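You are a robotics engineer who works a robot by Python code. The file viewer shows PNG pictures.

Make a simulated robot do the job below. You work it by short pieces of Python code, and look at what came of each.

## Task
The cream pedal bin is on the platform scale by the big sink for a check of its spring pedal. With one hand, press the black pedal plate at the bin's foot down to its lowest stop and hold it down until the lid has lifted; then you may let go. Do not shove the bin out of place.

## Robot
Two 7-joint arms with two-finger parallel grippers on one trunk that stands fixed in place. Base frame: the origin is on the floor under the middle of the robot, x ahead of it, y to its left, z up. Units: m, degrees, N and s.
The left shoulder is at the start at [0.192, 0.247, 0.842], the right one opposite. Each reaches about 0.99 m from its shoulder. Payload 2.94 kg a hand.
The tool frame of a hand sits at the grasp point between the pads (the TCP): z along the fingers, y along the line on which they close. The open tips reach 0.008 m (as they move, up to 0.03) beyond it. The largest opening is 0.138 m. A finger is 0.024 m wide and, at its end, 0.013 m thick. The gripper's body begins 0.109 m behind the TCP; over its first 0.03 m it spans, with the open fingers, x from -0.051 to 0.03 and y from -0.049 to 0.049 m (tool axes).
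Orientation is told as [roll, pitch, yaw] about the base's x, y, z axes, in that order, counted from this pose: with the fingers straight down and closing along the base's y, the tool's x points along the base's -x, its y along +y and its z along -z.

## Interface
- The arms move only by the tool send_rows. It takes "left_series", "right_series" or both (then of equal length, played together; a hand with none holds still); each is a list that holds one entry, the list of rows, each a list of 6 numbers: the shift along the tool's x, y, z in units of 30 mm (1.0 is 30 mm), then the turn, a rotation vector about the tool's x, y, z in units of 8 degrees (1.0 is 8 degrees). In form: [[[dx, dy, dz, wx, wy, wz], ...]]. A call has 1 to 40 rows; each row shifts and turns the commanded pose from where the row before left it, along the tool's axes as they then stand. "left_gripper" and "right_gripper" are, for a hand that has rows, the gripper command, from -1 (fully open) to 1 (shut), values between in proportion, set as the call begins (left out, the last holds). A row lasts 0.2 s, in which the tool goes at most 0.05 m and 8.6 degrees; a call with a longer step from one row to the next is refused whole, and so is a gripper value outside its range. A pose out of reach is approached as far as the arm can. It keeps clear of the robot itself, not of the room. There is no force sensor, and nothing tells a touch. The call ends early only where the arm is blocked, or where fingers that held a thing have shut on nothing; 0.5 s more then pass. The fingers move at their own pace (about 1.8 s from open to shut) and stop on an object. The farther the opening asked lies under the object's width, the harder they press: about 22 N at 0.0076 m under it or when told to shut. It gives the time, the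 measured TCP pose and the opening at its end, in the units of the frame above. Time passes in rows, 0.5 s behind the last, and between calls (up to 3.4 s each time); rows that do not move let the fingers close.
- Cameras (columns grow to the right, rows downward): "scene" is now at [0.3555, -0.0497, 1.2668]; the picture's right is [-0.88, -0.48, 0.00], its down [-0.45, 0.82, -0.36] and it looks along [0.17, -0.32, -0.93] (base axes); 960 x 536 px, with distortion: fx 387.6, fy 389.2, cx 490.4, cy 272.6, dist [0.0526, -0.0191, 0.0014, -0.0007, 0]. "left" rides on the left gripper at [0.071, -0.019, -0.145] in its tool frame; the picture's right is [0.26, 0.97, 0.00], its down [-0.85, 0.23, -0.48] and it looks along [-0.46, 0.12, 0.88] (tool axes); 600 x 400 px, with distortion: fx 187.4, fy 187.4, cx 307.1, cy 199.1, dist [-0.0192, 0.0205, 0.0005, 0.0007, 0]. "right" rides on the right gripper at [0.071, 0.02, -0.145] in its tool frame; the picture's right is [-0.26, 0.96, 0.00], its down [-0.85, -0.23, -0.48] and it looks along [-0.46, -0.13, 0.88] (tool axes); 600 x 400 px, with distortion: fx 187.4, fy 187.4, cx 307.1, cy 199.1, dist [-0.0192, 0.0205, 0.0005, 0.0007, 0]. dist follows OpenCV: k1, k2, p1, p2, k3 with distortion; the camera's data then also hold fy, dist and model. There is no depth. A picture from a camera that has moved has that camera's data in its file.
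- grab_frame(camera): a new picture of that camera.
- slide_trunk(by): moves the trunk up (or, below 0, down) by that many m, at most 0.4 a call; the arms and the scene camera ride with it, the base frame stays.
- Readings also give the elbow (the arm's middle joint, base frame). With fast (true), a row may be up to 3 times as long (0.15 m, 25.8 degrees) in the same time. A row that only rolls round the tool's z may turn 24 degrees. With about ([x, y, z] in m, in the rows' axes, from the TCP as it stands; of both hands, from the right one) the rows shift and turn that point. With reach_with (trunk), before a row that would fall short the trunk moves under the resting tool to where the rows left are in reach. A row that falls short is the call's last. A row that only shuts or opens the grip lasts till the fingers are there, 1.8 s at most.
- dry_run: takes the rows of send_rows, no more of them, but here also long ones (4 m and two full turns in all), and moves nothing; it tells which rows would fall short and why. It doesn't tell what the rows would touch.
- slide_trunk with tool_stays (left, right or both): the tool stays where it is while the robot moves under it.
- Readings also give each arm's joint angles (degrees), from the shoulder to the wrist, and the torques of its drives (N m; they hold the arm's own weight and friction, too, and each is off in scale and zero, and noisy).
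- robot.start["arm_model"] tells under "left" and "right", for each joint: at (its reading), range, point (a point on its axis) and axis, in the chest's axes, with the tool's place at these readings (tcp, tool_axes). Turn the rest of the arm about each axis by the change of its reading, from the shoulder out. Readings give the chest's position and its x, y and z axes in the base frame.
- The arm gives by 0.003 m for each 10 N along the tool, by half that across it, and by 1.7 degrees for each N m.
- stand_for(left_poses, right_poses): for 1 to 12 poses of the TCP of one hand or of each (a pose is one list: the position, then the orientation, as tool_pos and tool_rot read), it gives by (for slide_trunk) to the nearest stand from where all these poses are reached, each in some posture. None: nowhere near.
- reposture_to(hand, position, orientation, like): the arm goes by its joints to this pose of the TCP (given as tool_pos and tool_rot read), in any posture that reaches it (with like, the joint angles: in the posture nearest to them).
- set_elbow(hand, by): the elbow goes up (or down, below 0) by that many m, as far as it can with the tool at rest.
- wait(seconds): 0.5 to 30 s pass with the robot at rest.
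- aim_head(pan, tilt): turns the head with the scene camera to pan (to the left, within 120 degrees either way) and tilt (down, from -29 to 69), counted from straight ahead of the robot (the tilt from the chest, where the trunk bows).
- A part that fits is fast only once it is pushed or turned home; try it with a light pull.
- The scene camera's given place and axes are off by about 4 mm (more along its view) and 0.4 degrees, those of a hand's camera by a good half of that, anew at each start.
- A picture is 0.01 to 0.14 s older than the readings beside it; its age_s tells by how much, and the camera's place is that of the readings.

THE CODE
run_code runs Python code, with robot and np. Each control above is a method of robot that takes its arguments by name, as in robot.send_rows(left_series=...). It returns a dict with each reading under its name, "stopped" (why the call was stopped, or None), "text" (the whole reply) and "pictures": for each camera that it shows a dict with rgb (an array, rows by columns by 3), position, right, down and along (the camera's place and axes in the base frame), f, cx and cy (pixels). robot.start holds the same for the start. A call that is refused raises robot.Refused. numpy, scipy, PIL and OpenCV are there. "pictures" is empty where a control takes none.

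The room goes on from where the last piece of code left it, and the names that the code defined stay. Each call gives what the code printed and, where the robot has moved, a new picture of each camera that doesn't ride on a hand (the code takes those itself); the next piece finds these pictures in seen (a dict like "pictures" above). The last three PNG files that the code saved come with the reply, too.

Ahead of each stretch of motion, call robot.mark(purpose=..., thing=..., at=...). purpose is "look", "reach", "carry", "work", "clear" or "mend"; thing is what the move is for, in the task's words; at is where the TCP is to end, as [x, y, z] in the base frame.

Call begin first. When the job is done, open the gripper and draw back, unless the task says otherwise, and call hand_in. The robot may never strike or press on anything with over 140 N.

Request:
begin()

```text
The code runs in /workdir/runs/start0.
t: 0.0
left_tool_pos: [0.51, -0.0292, 0.3465]
left_tool_rot: [0.1, 0.0, 0.1]
left_finger_gap: 0.1381
left_joint angles: [42.4, 7.1, -48.3, 110.4, 16.3, -115.2, 65.8]
left_joint torques: [18.19, -4.96, 3.24, 4.88, -0.86, -0.1, -0.08]
left_elbow: [0.3104, 0.2357, 0.4851]
right_tool_pos: [0.3148, -0.4634, 0.3292]
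right_tool_rot: [0.0, 0.0, 0.1]
right_finger_gap: 0.138
right_joint angles: [-28.4, 75.1, -7.2, 136.1, 36.7, -56.4, 47.1]
right_joint torques: [-3.02, 11.27, 5.48, 4.8, -0.98, -0.05, 0.07]
right_elbow: [0.0667, -0.6067, 0.7984]
trunk travel left (down, up): [-0.024, 0.711]
chest position: [0.1597, -0.0018, 0.852]
chest axes: [[0.8976, 0.0005, -0.4407], [-0.0004, 1.0, 0.0004], [0.4407, -0.0002, 0.8976]]
head pan, tilt: [-61.1, 68.8]
at 0 s; pictures: scene
```

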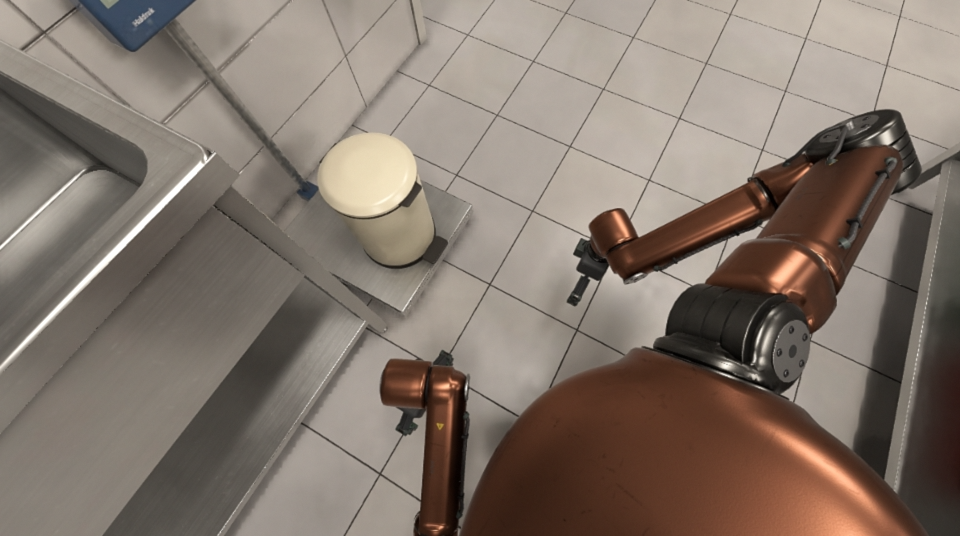

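```python
from PIL import Image
import cv2
print(robot.start.keys())
print(robot.start['arm_model'])
S=robot.start['pictures']['scene']
print({k:v for k,v in S.items() if k!='rgb'})
im=Image.fromarray(S['rgb']); im.crop((280,100,520,340)).resize((960,960),Image.LANCZOS).save('a.png')
L=robot.grab_frame(camera='left'); R=robot.grab_frame(camera='right')
print(L['text'])
L0=L['pictures']['left'];R0=R['pictures']['right']
Image.fromarray(L0['rgb']).resize((1200,800),Image.LANCZOS).save('l.png');Image.fromarray(R0['rgb']).resize((1200,800),Image.LANCZOS).save('r.png')
print({k:v for k,v in L0.items() if k!='rgb'})
print({k:v for k,v in R0.items() if k!='rgb'})
```

```text
dict_keys(['stopped', 'text', 't', 'left_tool_pos', 'left_tool_rot', 'left_finger_gap', 'left_joint angles', 'left_joint torques', 'left_elbow', 'right_tool_pos', 'right_tool_rot', 'right_finger_gap', 'right_joint angles', 'right_joint torques', 'right_elbow', 'trunk travel left (down, up)', 'chest position', 'chest axes', 'head pan, tilt', 'pictures', 'arm_model'])
{'left': {'at': [42.37, 7.1, -48.28, 110.44, 16.3, -115.17, 65.8], 'range': [[-66.0, 170.0], [-23.0, 147.0], [-147.0, 147.0], [2.0, 144.0], [-164.0, 164.0], [-115.0, 115.0], [-172.0, 172.0]], 'point': [[0.0196, 0.1753, 0.0], [0.0344, 0.2475, 0.0054], [0.1089, 0.2528, -0.0784], [0.2957, 0.2379, -0.2644], [0.336, 0.1385, -0.2229], [0.424, -0.0286, -0.0684], [0.4482, -0.0286, -0.1178]], 'axis': [[0.0, -0.9554, -0.2952], [0.7385, -0.1991, 0.6441], [-0.6638, -0.0473, 0.7464], [-0.6299, -0.5028, -0.592], [-0.1461, 0.8253, -0.5455], [-0.8186, -0.4105, -0.4017], [-0.4406, 0.0001, 0.8977]], 'slides': [False, False, False, False, False, False, False], 'tcp': [0.5372, -0.0286, -0.2991], 'tool_axes': [[-0.8977, -0.0006, -0.4406], [-0.0005, 1.0, -0.0003], [0.4406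, -0.0001, -0.8977]]}, 'right': {'at': [-28.42, 75.15, -7.17, 136.06, 36.73, -56.41, 47.12], 'range': [[-66.0, 170.0], [-23.0, 147.0], [-147.0, 147.0], [2.0, 144.0], [-164.0, 164.0], [-115.0, 115.0], [-172.0, 172.0]], 'point': [[0.0196, -0.1746, 0.0001], [0.0092, -0.2478, 0.0026], [-0.0192, -0.3542, -0.0193], [-0.0593, -0.6059, -0.0881], [0.0371, -0.5616, -0.1326], [0.257, -0.4628, -0.1695], [0.2813, -0.4628, -0.2189]], 'axis': [[-0.0003, -0.9552, 0.2958], [-0.8796, 0.141, 0.4543], [-0.2526, -0.9477, -0.1951], [0.5097, -0.3017, 0.8057], [0.7526, 0.6102, -0.2476], [0.6579, -0.6799, 0.3239], [0.4408, -0.0012, -0.8976]], 'slides': [False, False, False, False, False, False, False], 'tcp': [0.3703, -0.4631, -0.4002], 'tool_axes': [[-0.8976, -0.0008, -0.4408], [-0.0002, 1.0, -0.0014], [0.4408, -0.0012, -0.8976]]}}
{'position': array([ 0.3555, -0.0497,  1.2668]), 'right': array([-8.754e-01, -4.834e-01,  2.000e-04]), 'down': array([-0.4507,  0.816 , -0.3619]), 'along': array([ 0.1748, -0.3169, -0.9322]), 'f': 387.6, 'cx': 490.4, 'cy': 272.6, 'fy': 389.2, 'dist': array([ 0.0526, -0.0191,  0.0014, -0.0007,  0.    ]), 'model': 'radial', 'age_s': 0.097}
taken
{'position': array([ 0.4386, -0.0486,  0.4916]), 'right': array([-2.627e-01,  9.649e-01,  2.000e-04]), 'down': array([0.8484, 0.2309, 0.4763]), 'along': array([ 0.4595,  0.1252, -0.8793]), 'f': 187.4, 'cx': 307.1, 'cy': 199.1, 'fy': 187.4, 'dist': array([-0.0192,  0.0205,  0.0005,  0.0007,  0.    ]), 'model': 'radial', 'age_s': 0.098}
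{'position': array([ 0.2446, -0.444 ,  0.4741]), 'right': array([ 2.609e-01,  9.654e-01, -8.000e-04]), 'down': array([ 0.8492, -0.2292,  0.4757]), 'along': array([ 0.459 , -0.1248, -0.8796]), 'f': 187.4, 'cx': 307.1, 'cy': 199.1, 'fy': 187.4, 'dist': array([-0.0192,  0.0205,  0.0005,  0.0007,  0.    ]), 'model': 'radial', 'age_s': 0.096}
at 0 s; pictures: a.png, l.png, r.png
```

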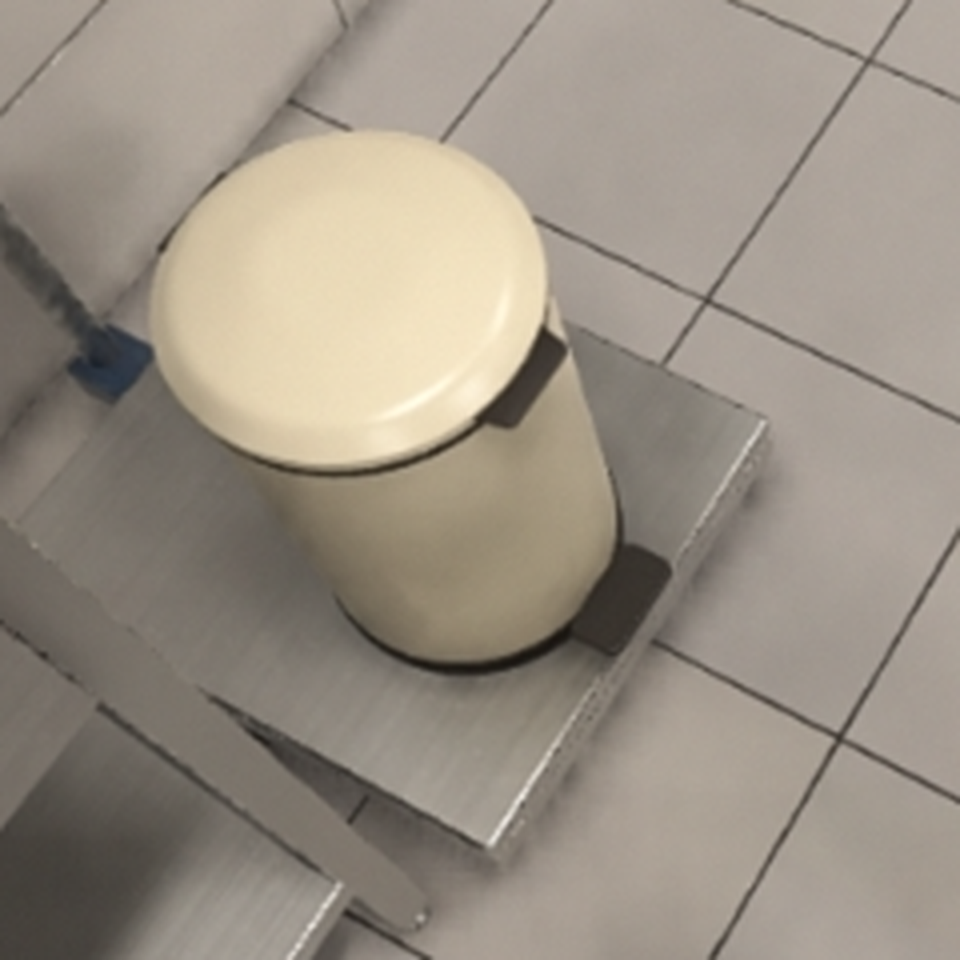

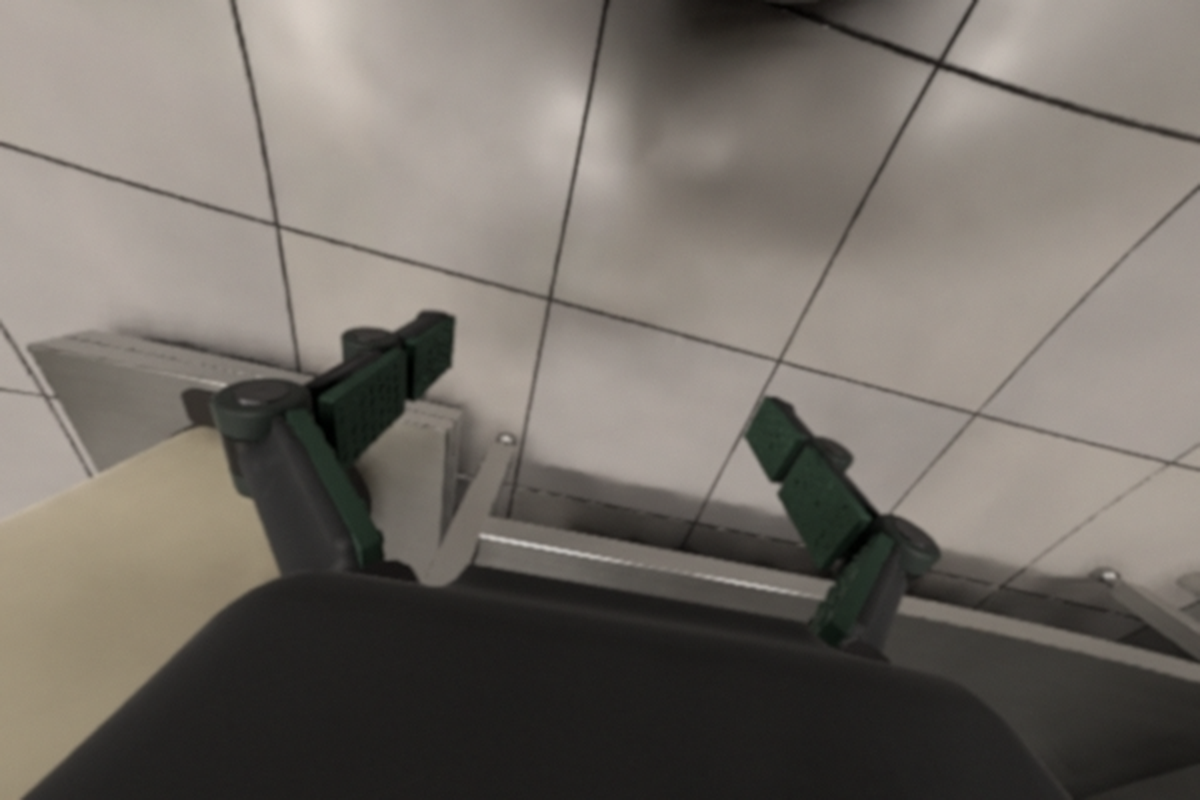

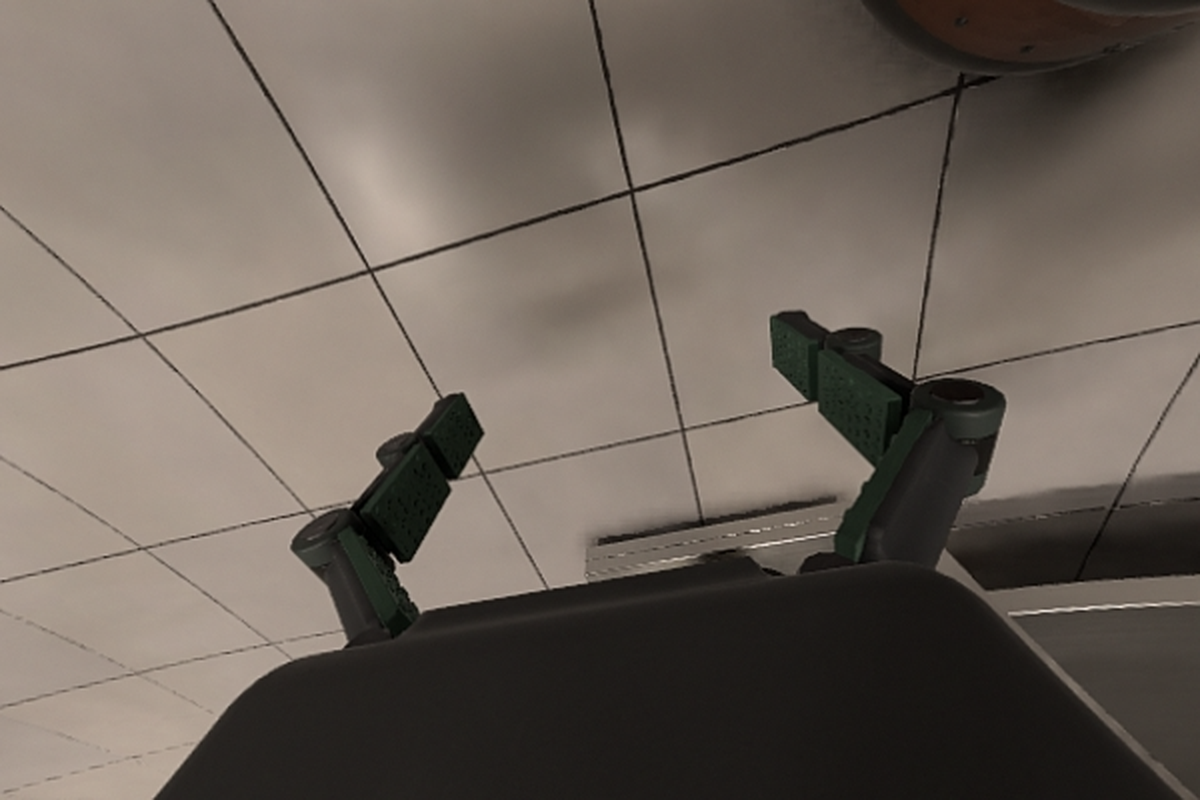

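```python
def K(P): return np.array([[P['f'],0,P['cx']],[0,P['fy'],P['cy']],[0,0,1.]])
def ray(P,u,v):
    x,y=cv2.undistortPoints(np.array([[[u,v]]],float),K(P),np.array(P['dist']))[0,0]
    d=P['right']*x+P['down']*y+P['along']; return np.array(P['position']),d/np.linalg.norm(d)
def onz(P,u,v,z):
    o,d=ray(P,u,v); return o+d*(z-o[2])/d[2]
def tri(*obs):
    A=np.zeros((3,3));b=np.zeros(3);rs=[ray(*o) for o in obs]
    for o,d in rs:
        M=np.eye(3)-np.outer(d,d);A+=M;b+=M@o
    p=np.linalg.solve(A,b)
    return p.round(4),[round(float(np.linalg.norm(np.cross(p-o,d))),4) for o,d in rs]
def proj(P,p):
    Rm=np.array([P['right'],P['down'],P['along']]);q=(np.atleast_2d(p)-P['position'])@Rm.T
    return cv2.projectPoints(q,np.zeros(3),np.zeros(3),K(P),np.array(P['dist']))[0][:,0]
def sc(x,y): return (S,280+x/4-.5,100+y/4-.5)
def lc(x,y): return (L0,x/2-.5,y/2-.5)
print(tri(sc(490,848),lc(445,422)))
print(tri(sc(767,420),lc(30,347)))
print(tri(sc(672,566),lc(181,391)))
print('foot',tri(sc(420,918),lc(507,438)))
for z in (.08,.1,.12,.14):
    print(z,[onz(*sc(*c),z).round(3) for c in [(672,566),(615,657),(570,632),(630,542)]])
Image.fromarray(L0['rgb']).crop((0,140,280,320)).resize((1400,900),Image.BICUBIC).save('l.png')
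Image.fromarray(R0['rgb']).crop((270,220,510,320)).resize((1440,600),Image.BICUBIC).save('r.png')
im.crop((390,190,490,320)).resize((900,1170),Image.BICUBIC).save('a.png')
```

```text
(array([ 0.7719, -0.2083,  0.0419]), [0.0008, 0.0008])
(array([ 0.7676, -0.6504,  0.0667]), [0.0025, 0.0025])
(array([ 0.7512, -0.4693,  0.114 ]), [0.0026, 0.0026])
foot (array([ 0.8024, -0.1309,  0.0055]), [0.0063, 0.0063])
0.08 [array([ 0.761, -0.483,  0.08 ]), array([ 0.759, -0.389,  0.08 ]), array([ 0.803, -0.39 ,  0.08 ]), array([ 0.804, -0.485,  0.08 ])]
0.1 [array([ 0.754, -0.476,  0.1  ]), array([ 0.752, -0.383,  0.1  ]), array([ 0.796, -0.384,  0.1  ]), array([ 0.796, -0.478,  0.1  ])]
0.12 [array([ 0.747, -0.468,  0.12 ]), array([ 0.745, -0.378,  0.12 ]), array([ 0.788, -0.379,  0.12 ]), array([ 0.788, -0.47 ,  0.12 ])]
0.14 [array([ 0.74 , -0.461,  0.14 ]), array([ 0.738, -0.372,  0.14 ]), array([ 0.781, -0.373,  0.14 ]), array([ 0.781, -0.463,  0.14 ])]
at 0 s; pictures: l.png, r.png, a.png
```

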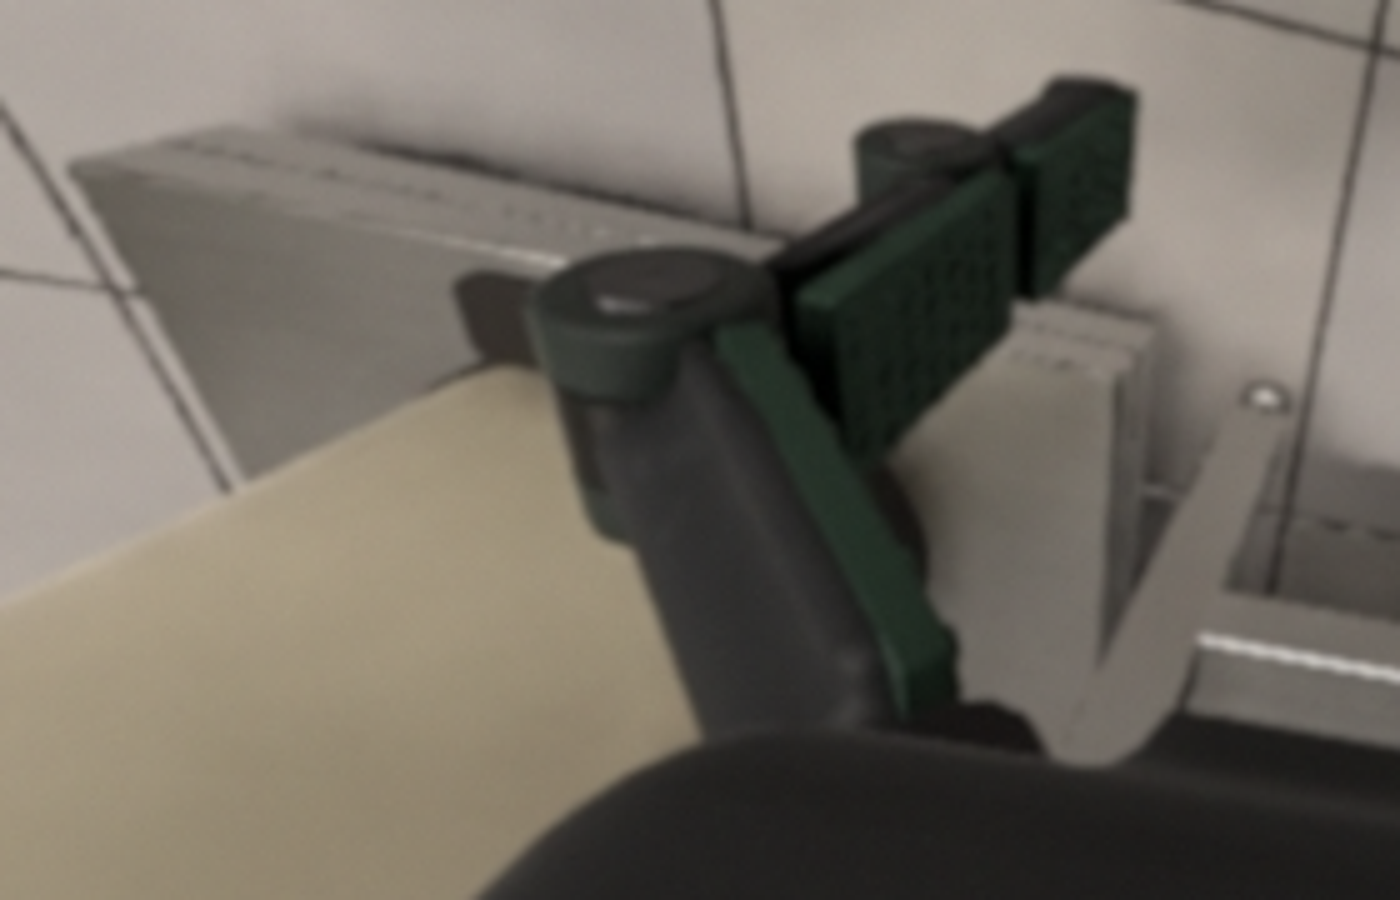

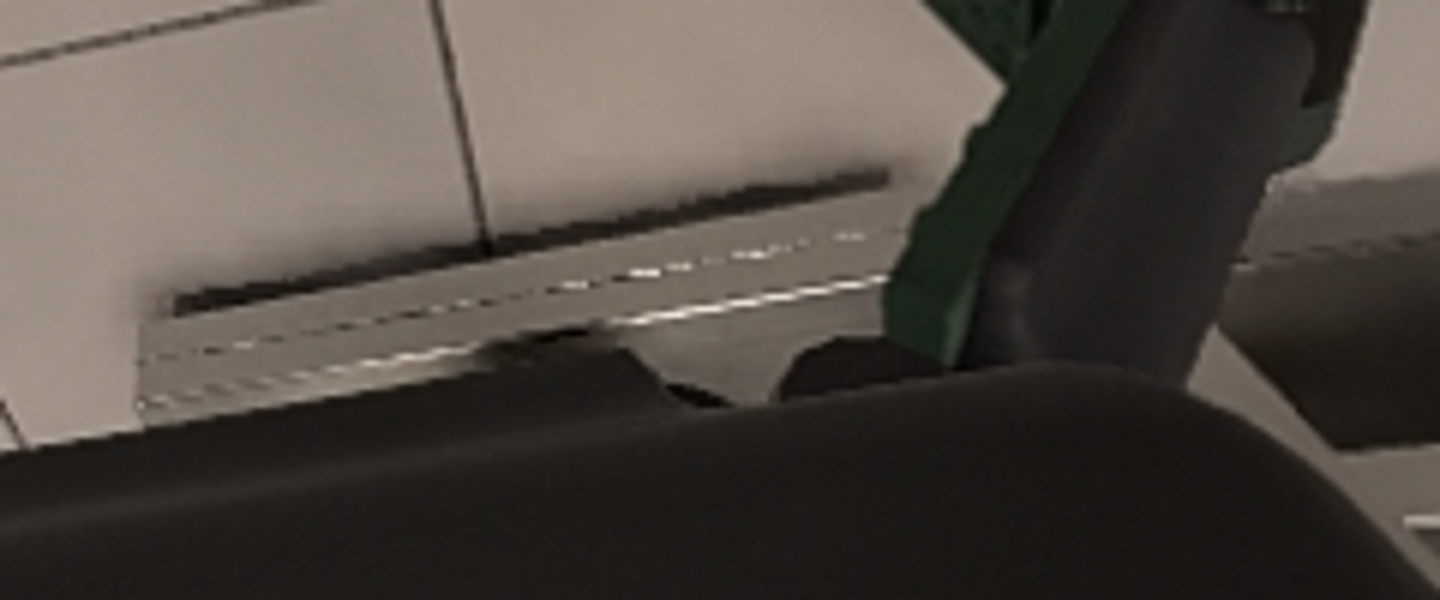

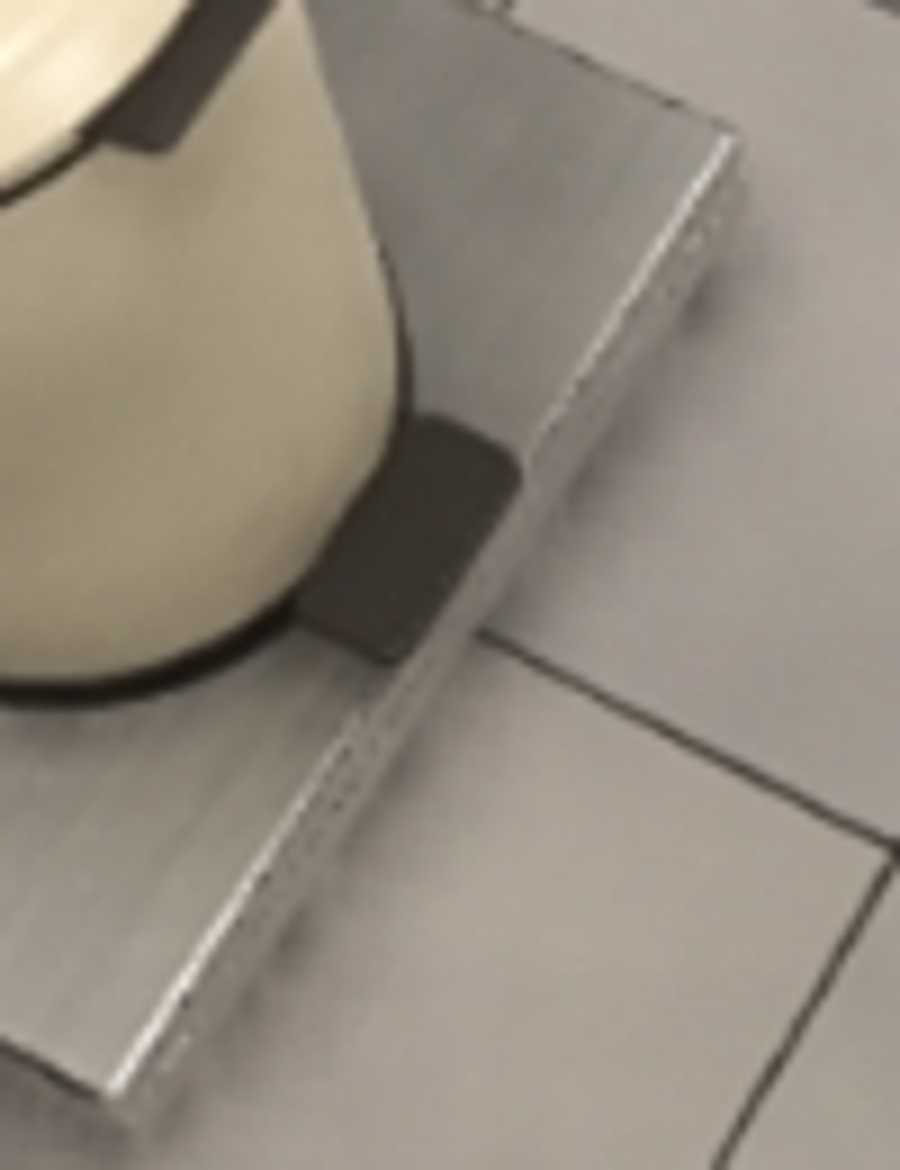

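```python
from scipy.spatial.transform import Rotation as Rot
from scipy.optimize import least_squares
def s9(x,y): return (S,390+x/9-.5,190+y/9-.5)
def l5(x,y): return (L0,x/5-.5,140+y/5-.5)
def r6(x,y): return (R0,270+x/6-.5,220+y/6-.5)
print('corner near',tri(s9(110,1097),l5(1115,378)))
print('corner far',tri(s9(733,135),l5(70,172),r6(138,408)))
print('pedal corner',tri(s9(530,462),l5(448,268)))
for z in (.05,.06,.07,.08):
    print(z,onz(*s9(550,425),z).round(3),onz(*s9(200,960),z).round(3),onz(*r6(650,320),z).round(3),onz(*r6(400,360),z).round(3),onz(*l5(520,255),z).round(3))
# floor check
print('floor',tri(sc(838,738),lc(277,225)),tri(sc(838,738),(R0,683/2-.5,431/2-.5)))
def circ(pts):
    p=np.array(pts)[:,:2];r=least_squares(lambda c:np.linalg.norm(p-c[:2],axis=1)-c[2],[*p.mean(0),.1]);return r.x.round(3)
for z in (.06,.07): print('base',z,circ([onz(*sc(*c),z) for c in [(340,612),(380,652),(420,669),(470,675),(520,665),(565,641),(624,530),(617,495)]]))
for z in (.36,.38,.40,.42,.44): print('lid',z,circ([onz(*sc(*c),z) for c in [(152,310),(190,410),(260,457),(340,467),(430,444),(530,345),(547,270),(500,180),(380,130),(250,160)]]),onz(*sc(567,347),z).round(3),onz(*sc(513,428),z).round(3))
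for a in (25,30,35,40,45):
  for yaw in (0,-15):
    print(a,yaw,robot.stand_for(right_poses=[[.745,-.424,.16,0,-a,yaw],[.75,-.424,.085,0,-a,yaw]])['text'])
```

```text
corner near (array([ 0.7665, -0.2013,  0.0663]), [0.005, 0.005])
corner far (array([ 0.7641, -0.6401,  0.0741]), [0.0064, 0.0025, 0.0069])
pedal corner (array([ 0.7494, -0.4726,  0.1111]), [0.0019, 0.0019])
0.05 [ 0.77  -0.513  0.05 ] [ 0.77  -0.266  0.05 ] [ 0.792 -0.352  0.05 ] [ 0.788 -0.49   0.05 ] [ 0.784 -0.504  0.05 ]
0.06 [ 0.766 -0.51   0.06 ] [ 0.766 -0.265  0.06 ] [ 0.779 -0.354  0.06 ] [ 0.775 -0.489  0.06 ] [ 0.776 -0.494  0.06 ]
0.07 [ 0.763 -0.506  0.07 ] [ 0.763 -0.263  0.07 ] [ 0.766 -0.356  0.07 ] [ 0.762 -0.488  0.07 ] [ 0.768 -0.484  0.07 ]
0.08 [ 0.76  -0.502  0.08 ] [ 0.76  -0.261  0.08 ] [ 0.753 -0.359  0.08 ] [ 0.749 -0.487  0.08 ] [ 0.76  -0.473  0.08 ]
floor (array([ 0.5808, -0.4488, -0.0249]), [0.0005, 0.0005]) (array([ 0.5715, -0.4325,  0.0074]), [0.0071, 0.0071])
base 0.06 [ 0.93  -0.431  0.128]
base 0.07 [ 0.926 -0.428  0.127]
lid 0.36 [ 0.967 -0.453  0.136] [ 0.813 -0.488  0.36 ] [ 0.811 -0.417  0.36 ]
lid 0.38 [ 0.954 -0.444  0.133] [ 0.803 -0.478  0.38 ] [ 0.801 -0.408  0.38 ]
lid 0.4 [ 0.94  -0.435  0.13 ] [ 0.793 -0.468  0.4  ] [ 0.79 -0.4   0.4 ]
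lid 0.42 [ 0.927 -0.426  0.127] [ 0.783 -0.459  0.42 ] [ 0.78  -0.392  0.42 ]
lid 0.44 [ 0.913 -0.417  0.124] [ 0.773 -0.449  0.44 ] [ 0.77  -0.384  0.44 ]
25 0 by: None
25 -15 by: None
30 0 by: None
30 -15 by: None
35 0 by: None
35 -15 by: None
40 0 by: None
40 -15 by: None
45 0 by: None
45 -15 by: None
at 0 s; pictures: scene
```

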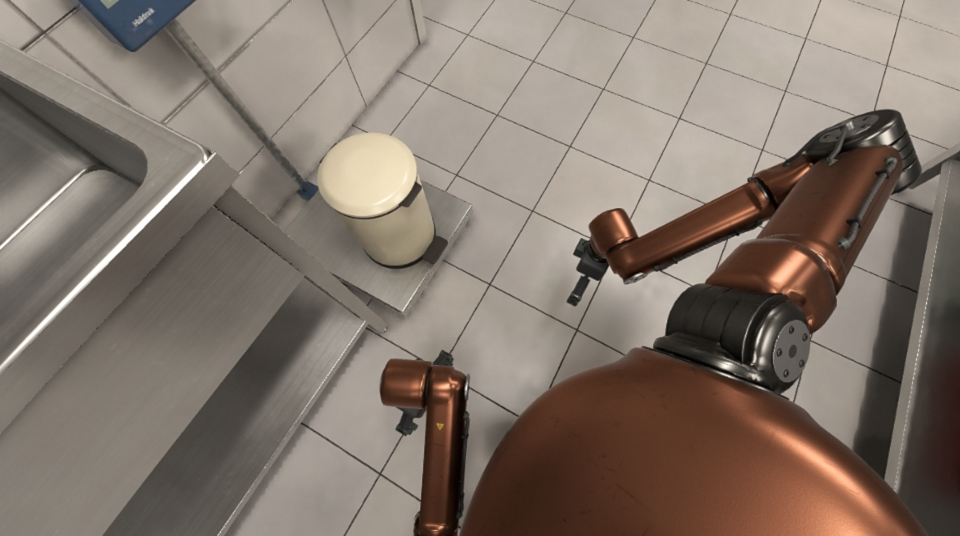

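```python
st=robot.start
for p in ([.70,-.424,.2],[.74,-.424,.16],[.74,-.424,.13],[.74,-.424,.11],[.74,-.424,.10],[.74,-.41,.09],[.75,-.41,.10]):
  print(p,[(a,robot.stand_for(right_poses=[p+[0,-a,-10]]).get('by')) for a in (10,20,30,40,50)])
M=st['arm_model']['right']
def fk(q,cp,ca,M=M,allp=False):
    T=np.eye(4);pts=[]
    for i in range(7):
        a=np.array(M['axis'][i]);a/=np.linalg.norm(a);p=np.array(M['point'][i])
        pts.append(T[:3,:3]@p+T[:3,3])
        Rm=Rot.from_rotvec(a*np.radians(q[i]-M['at'][i])).as_matrix()
        Ti=np.eye(4);Ti[:3,:3]=Rm;Ti[:3,3]=p-Rm@p;T=T@Ti
    C=np.array(ca).T
    pos=C@(T[:3,:3]@np.array(M['tcp'])+T[:3,3])+cp
    Rm=C@T[:3,:3]@np.array(M['tool_axes']).T
    if allp: return pos,Rm,np.array(pts)@C.T+cp
    return pos,Rm
print(fk(M['at'],st['chest position'],st['chest axes'],allp=True))
```

```text
[0.7, -0.424, 0.2] [(10, 0.0), (20, 0.0), (30, 0.0), (40, 0.0), (50, 0.0)]
[0.74, -0.424, 0.16] [(10, None), (20, 0.0), (30, 0.0), (40, 0.0), (50, 0.0)]
[0.74, -0.424, 0.13] [(10, None), (20, None), (30, 0.0), (40, 0.0), (50, 0.0)]
[0.74, -0.424, 0.11] [(10, None), (20, None), (30, None), (40, 0.0), (50, None)]
[0.74, -0.424, 0.1] [(10, None), (20, None), (30, None), (40, None), (50, None)]
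[0.74, -0.41, 0.09] [(10, None), (20, None), (30, None), (40, None), (50, None)]
[0.75, -0.41, 0.1] [(10, None), (20, None), (30, None), (40, None), (50, None)]
(array([ 0.31589838, -0.46463481,  0.32940403]), array([[-9.99946000e-01, -1.19650000e-03,  9.02400000e-05],
       [-1.16064000e-03,  1.00000018e+00, -8.00080000e-04],
       [-9.00800000e-05, -7.68500000e-04, -9.99946800e-01]]), array([[ 0.17740687, -0.17639022,  0.8433822 ],
       [ 0.16920286, -0.24959592,  0.8501802 ],
       [ 0.13410225, -0.35600574,  0.84299608],
       [ 0.06788901, -0.60771203,  0.79881259],
       [ 0.13478878, -0.56335493,  0.71640363],
       [ 0.31586967, -0.4644376 ,  0.58641178],
       [ 0.31591077, -0.46441557,  0.53136133]]))
at 0 s; pictures: scene
```

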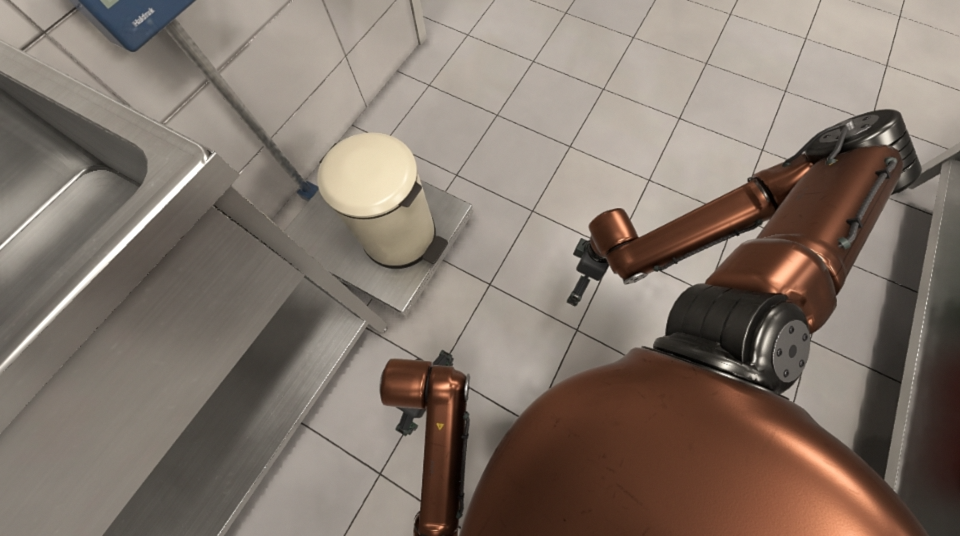

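```python
R_0=np.diag([-1.,1,-1])
def Rof(rpy): return Rot.from_euler('xyz',rpy,degrees=True).as_matrix()@R_0
def rpyof(Rm): return Rot.from_matrix(Rm@R_0.T).as_euler('xyz',degrees=True)
def rows_from(p0,Ra,poses):
    rows=[];p=np.array(p0,float);Rc=Ra
    for q,Rn in poses:
        rows.append([*(Rc.T@(np.array(q)-p)/.03),*(np.degrees(Rot.from_matrix(Rc.T@Rn).as_rotvec())/8)]);p=np.array(q,float);Rc=Rn
    return [[float(x) for x in r] for r in rows]
def line(p0,Ra,p1,Rb,n,ease=False):
    rv=Rot.from_matrix(Ra.T@Rb).as_rotvec();out=[]
    for i in range(1,n+1):
        s=i/n
        if ease: s=s*s*(3-2*s)
        out.append((np.array(p0)*(1-s)+np.array(p1)*s,Ra@Rot.from_rotvec(rv*s).as_matrix()))
    return out
p0=np.array(st['right_tool_pos']);Ra=Rof(st['right_tool_rot'])
for rpy in ([0,-38,-17],[0,-40,-10],[-12,-38,0]):
    Rb=Rof(rpy)
    poses=line(p0,Ra,[.74,-.415,.16],Rb,12)+line([.74,-.415,.16],Rb,[.74,-.415,.05],Rb,11)
    print(rpy,robot.dry_run(right_series=[rows_from(p0,Ra,poses)])['text'])
from scipy.optimize import minimize
cp=np.array(st['chest position']);ca=st['chest axes']
r=minimize(lambda q:fk(q,cp,ca)[0][2]*100,[60,10,0,20,0,0,0],bounds=M['range'],constraints={'type':'eq','fun':lambda q:100*(fk(q,cp,ca)[0][:2]-[.74,-.415])},method='SLSQP',options={'maxiter':500})
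print(r.x.round(1),fk(r.x,cp,ca,allp=True))
```

```text
[0, -38, -17] every row is in reach
[0, -40, -10] every row is in reach
[-12, -38, 0] every row is in reach
[54.  17.9  3.9 13.7 90.   0.  -0. ] (array([ 0.74      , -0.415     ,  0.03740518]), array([[-0.06583031,  0.73494018,  0.67483184],
       [ 0.96723146,  0.21318034, -0.13787493],
       [-0.24519305,  0.64367189, -0.7249111 ]]), array([[ 0.17740687, -0.17639022,  0.8433822 ],
       [ 0.19714802, -0.24768543,  0.84331832],
       [ 0.25111218, -0.26839284,  0.74706291],
       [ 0.4048669 , -0.31127753,  0.53680441],
       [ 0.45621161, -0.333188  ,  0.43621515],
       [ 0.56657983, -0.37951385,  0.22373774],
       [ 0.60374987, -0.38717106,  0.18385869]]))
at 0 s; pictures: scene
```

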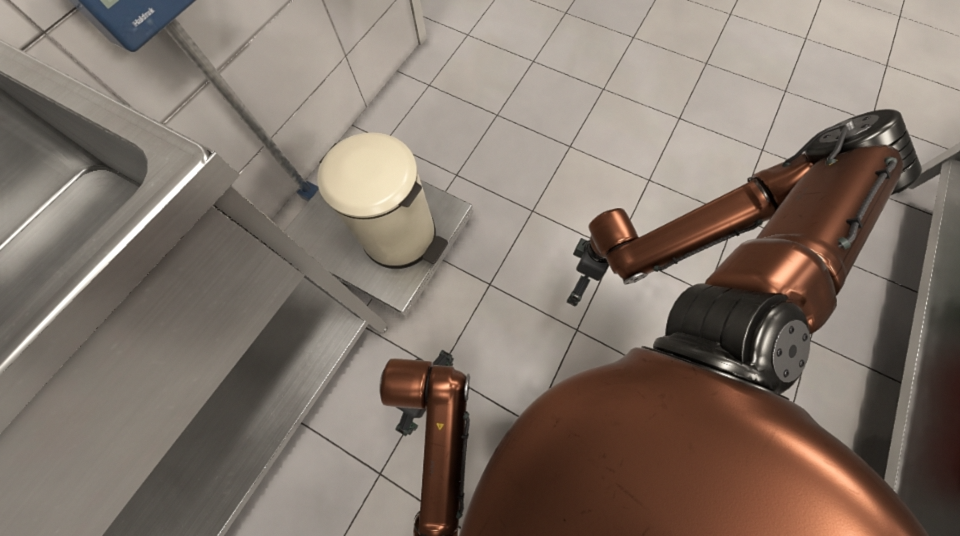

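```python
for rpy in ([0,-25,0],[0,-30,0],[0,-35,0],[0,-30,-8],[0,-35,-8],[0,-38,-8],[0,-35,-15]):
    Rb=Rof(rpy)
    poses=line(p0,Ra,[.76,-.425,.16],Rb,12)+line([.76,-.425,.16],Rb,[.76,-.425,.05],Rb,11)
    print(rpy,robot.dry_run(right_series=[rows_from(p0,Ra,poses)])['text'])
```

```text
[0, -25, 0] right hand would fall short: row 22, 23 (row 22: the arm is stretched; short by 0.004 m and 0.0 degrees; no clear posture reaches the last pose from here; with reach_with the robot looks for a place from which the rows are in reach)
[0, -30, 0] right hand would fall short: row 23 (row 23: the arm is stretched; short by 0.008 m and 0.0 degrees; no clear posture reaches the last pose from here; with reach_with the robot looks for a place from which the rows are in reach)
[0, -35, 0] right hand would fall short: row 23 (row 23: the arm is stretched; short by 0.006 m and 0.0 degrees; no clear posture reaches the last pose from here; with reach_with the robot looks for a place from which the rows are in reach)
[0, -30, -8] right hand would fall short: row 23 (row 23: the arm is stretched; short by 0.007 m and 0.0 degrees; no clear posture reaches the last pose from here; with reach_with the robot looks for a place from which the rows are in reach)
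[0, -35, -8] right hand would fall short: row 23 (row 23: the arm is stretched; short by 0.008 m and 0.0 degrees; no clear posture reaches the last pose from here; with reach_with the robot looks for a place from which the rows are in reach)
[0, -38, -8] right hand would fall short: row 23 (row 23: the arm is stretched; short by 0.009 m and 0.0 degrees; no clear posture reaches the last pose from here; with reach_with the robot looks for a place from which the rows are in reach)
[0, -35, -15] right hand would fall short: row 23 (row 23: the arm is stretched; short by 0.01 m and 0.0 degrees; no clear posture reaches the last pose from here; with reach_with the robot looks for a place from which the rows are in reach)
at 0 s; pictures: scene
```

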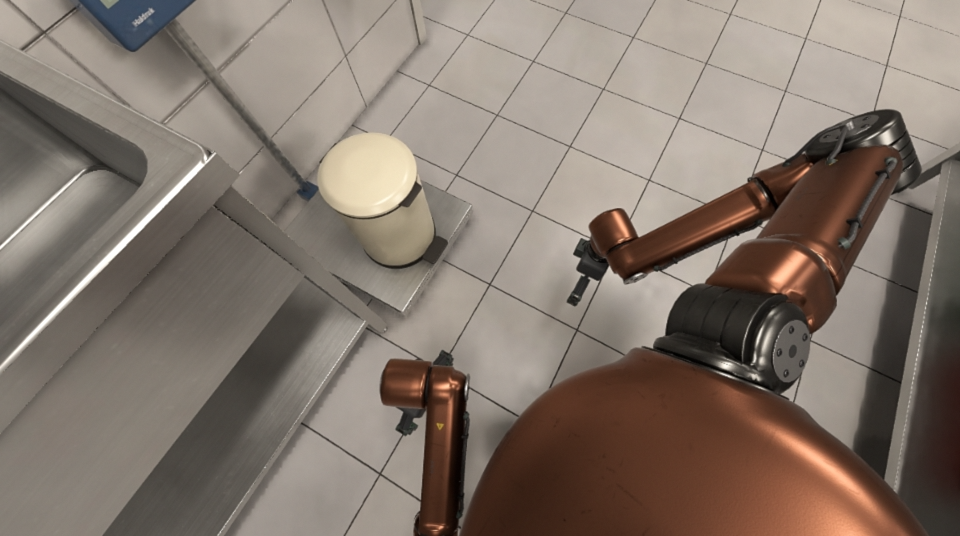

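```python
Rb=Rof([0,-30,0]);p1=np.array([.725,-.426,.18])
rows=rows_from(p0,Ra,line(p0,Ra,p1,Rb,15,ease=True))
print(robot.dry_run(right_series=[rows])['text'],max(np.linalg.norm(r[:3]) for r in rows)*.03)
robot.mark(purpose='reach',thing='black pedal plate',at=p1.tolist())
r1=robot.send_rows(right_series=[rows],right_gripper=1)
print(r1['text'])
R1=robot.grab_frame(camera='right')['pictures']['right'];L1=robot.grab_frame(camera='left')['pictures']['left']
Image.fromarray(R1['rgb']).resize((1200,800),Image.LANCZOS).save('r.png')
Image.fromarray(L1['rgb']).resize((1200,800),Image.LANCZOS).save('l.png')
```

```text
every row is in reach 0.04374416523225692
t: 3.5
left_tool_pos: [0.5102, -0.0293, 0.346]
left_tool_rot: [0.2, 0.1, 0.1]
left_finger_gap: 0.1381
left_joint angles: [42.4, 7.1, -48.3, 110.4, 16.3, -115.2, 65.8]
left_joint torques: [18.11, -5.05, 3.51, 5.1, -0.87, -0.21, -0.08]
left_elbow: [0.3104, 0.2357, 0.4851]
right_tool_pos: [0.7253, -0.426, 0.1811]
right_tool_rot: [0.1, -30.0, 0.0]
right_finger_gap: 0.0001
right_joint angles: [32.2, 42.8, -30.3, 76.5, 23.9, -38.2, 34.8]
right_joint torques: [12.32, 15.19, 7.65, 5.55, -1.39, 0.71, 0.13]
right_elbow: [0.2769, -0.4709, 0.5515]
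right joints allow a turn about the tool's z of: [270.0, -360.0]
trunk travel left (down, up): [-0.024, 0.711]
chest position: [0.1599, -0.0018, 0.8518]
chest axes: [[0.8975, 0.0001, -0.4411], [0.0, 1.0, 0.0003], [0.4411, -0.0003, 0.8975]]
head pan, tilt: [-61.1, 68.8]
at 4 s; pictures: scene, r.png, l.png
```

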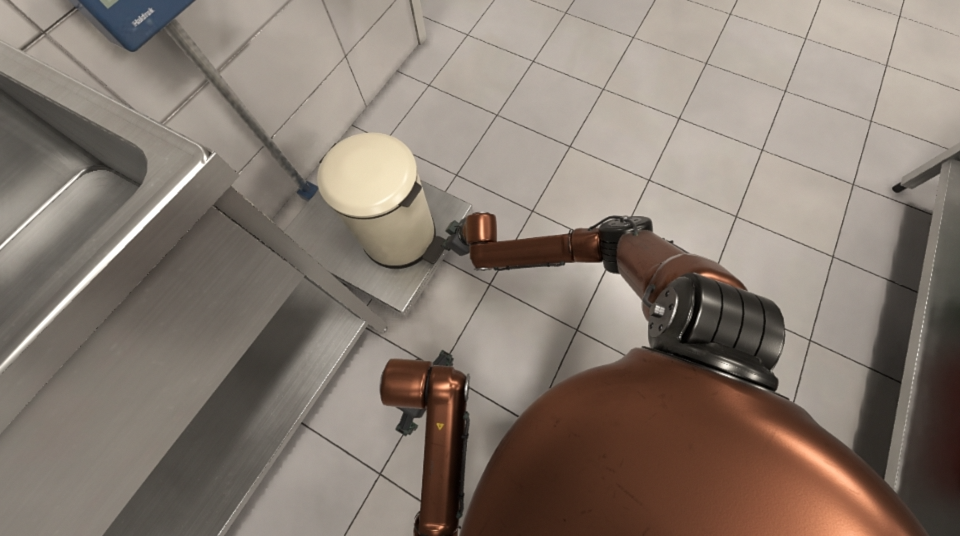

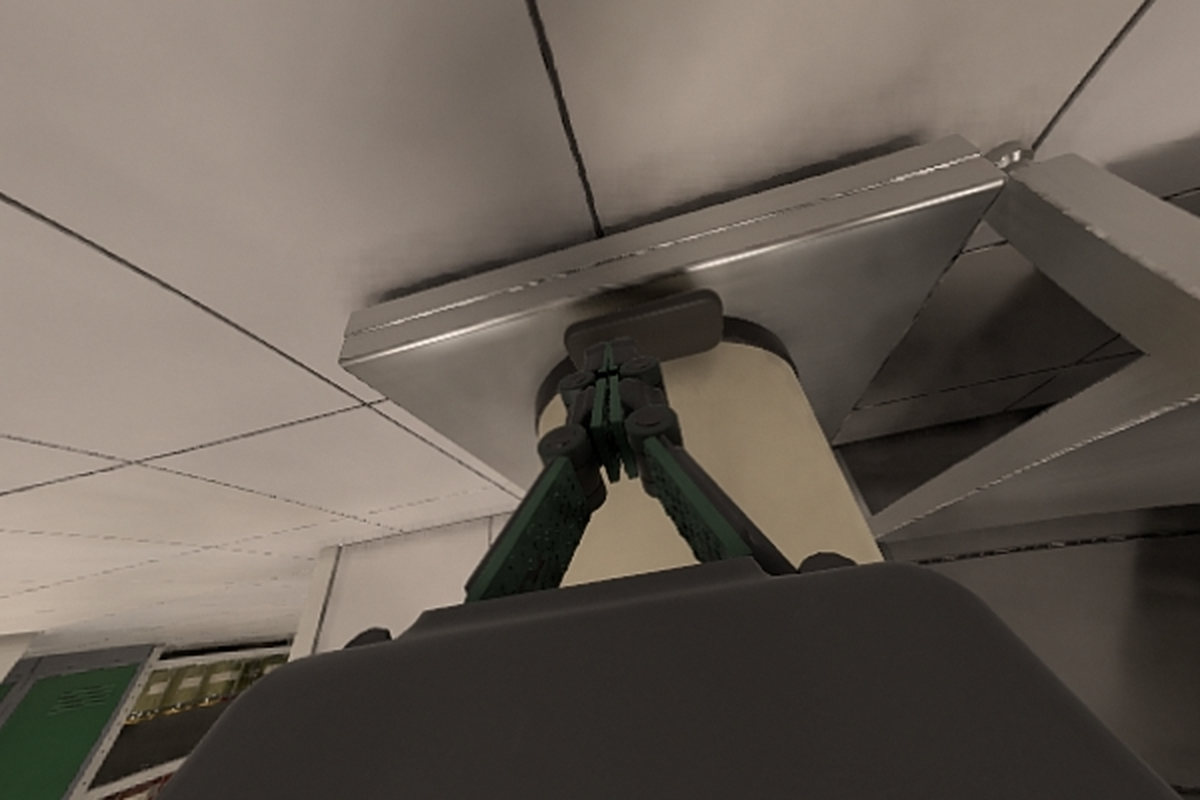

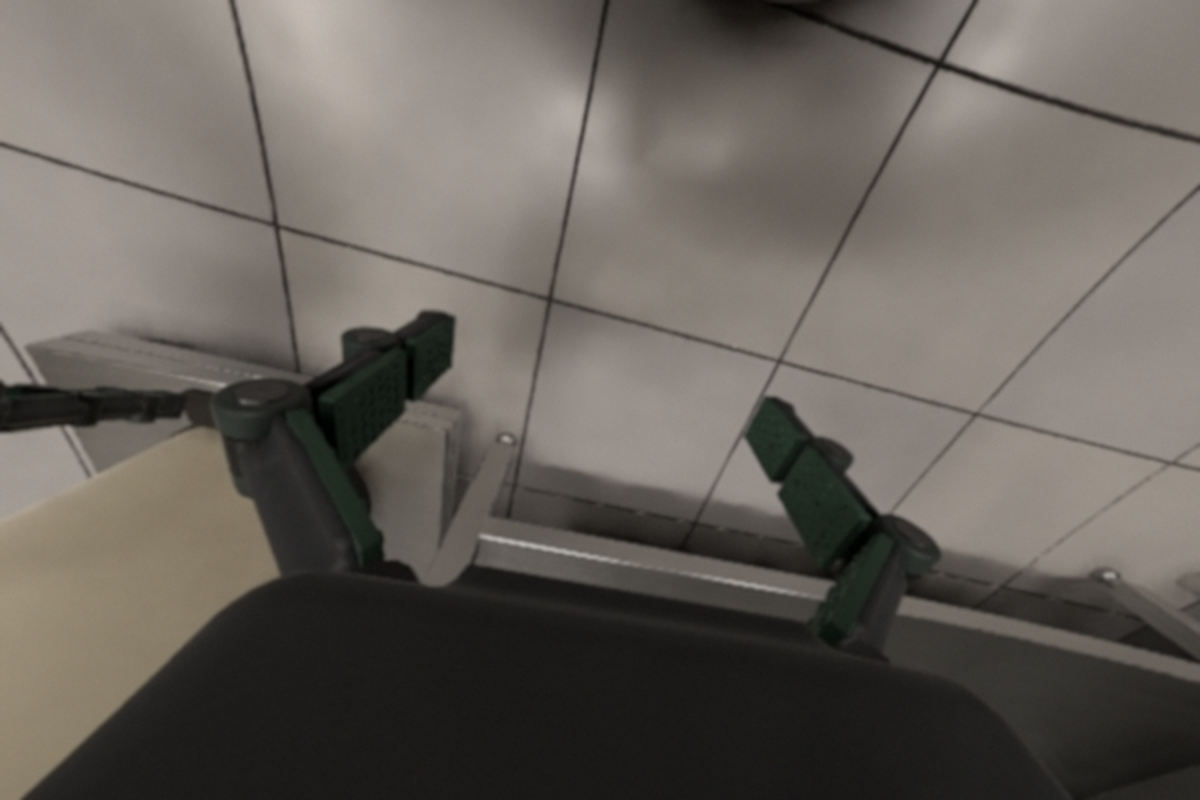

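```python
def br(a,g=.6): return (255*(a/255.)**g).astype('uint8')
def avg(cam,n=4):
    ps=[robot.grab_frame(camera=cam)['pictures'][cam] for _ in range(n)];P=dict(ps[0]);P['rgb']=np.mean([p['rgb'] for p in ps],0);return P
Image.fromarray(br(R1['rgb'])).crop((255,120,405,230)).resize((1350,990),Image.BICUBIC).save('r.png')
Image.fromarray(br(L1['rgb'])).crop((20,170,140,240)).resize((1200,700),Image.BICUBIC).save('l.png')
tp=np.array(r1['right_tool_pos']);Rt=Rof(r1['right_tool_rot'])
for t in (0,.008,.015,.02,.03):
    print(t,((proj(R1,tp+Rt@[.012,0,t])+.5-[255,120])*9).round(),((proj(L1,[tp+Rt@[.012,0.01,t],tp+Rt@[-.012,0.01,t]])+.5-[20,170])*10).round().tolist())
```

```text
0 [[430. 582.]] [[617.0, 293.0], [578.0, 417.0]]
0.008 [[431. 549.]] [[665.0, 293.0], [627.0, 415.0]]
0.015 [[433. 522.]] [[705.0, 294.0], [668.0, 413.0]]
0.02 [[434. 504.]] [[732.0, 294.0], [696.0, 411.0]]
0.03 [[436. 471.]] [[785.0, 295.0], [750.0, 409.0]]
at 4 s; pictures: r.png, l.png
```

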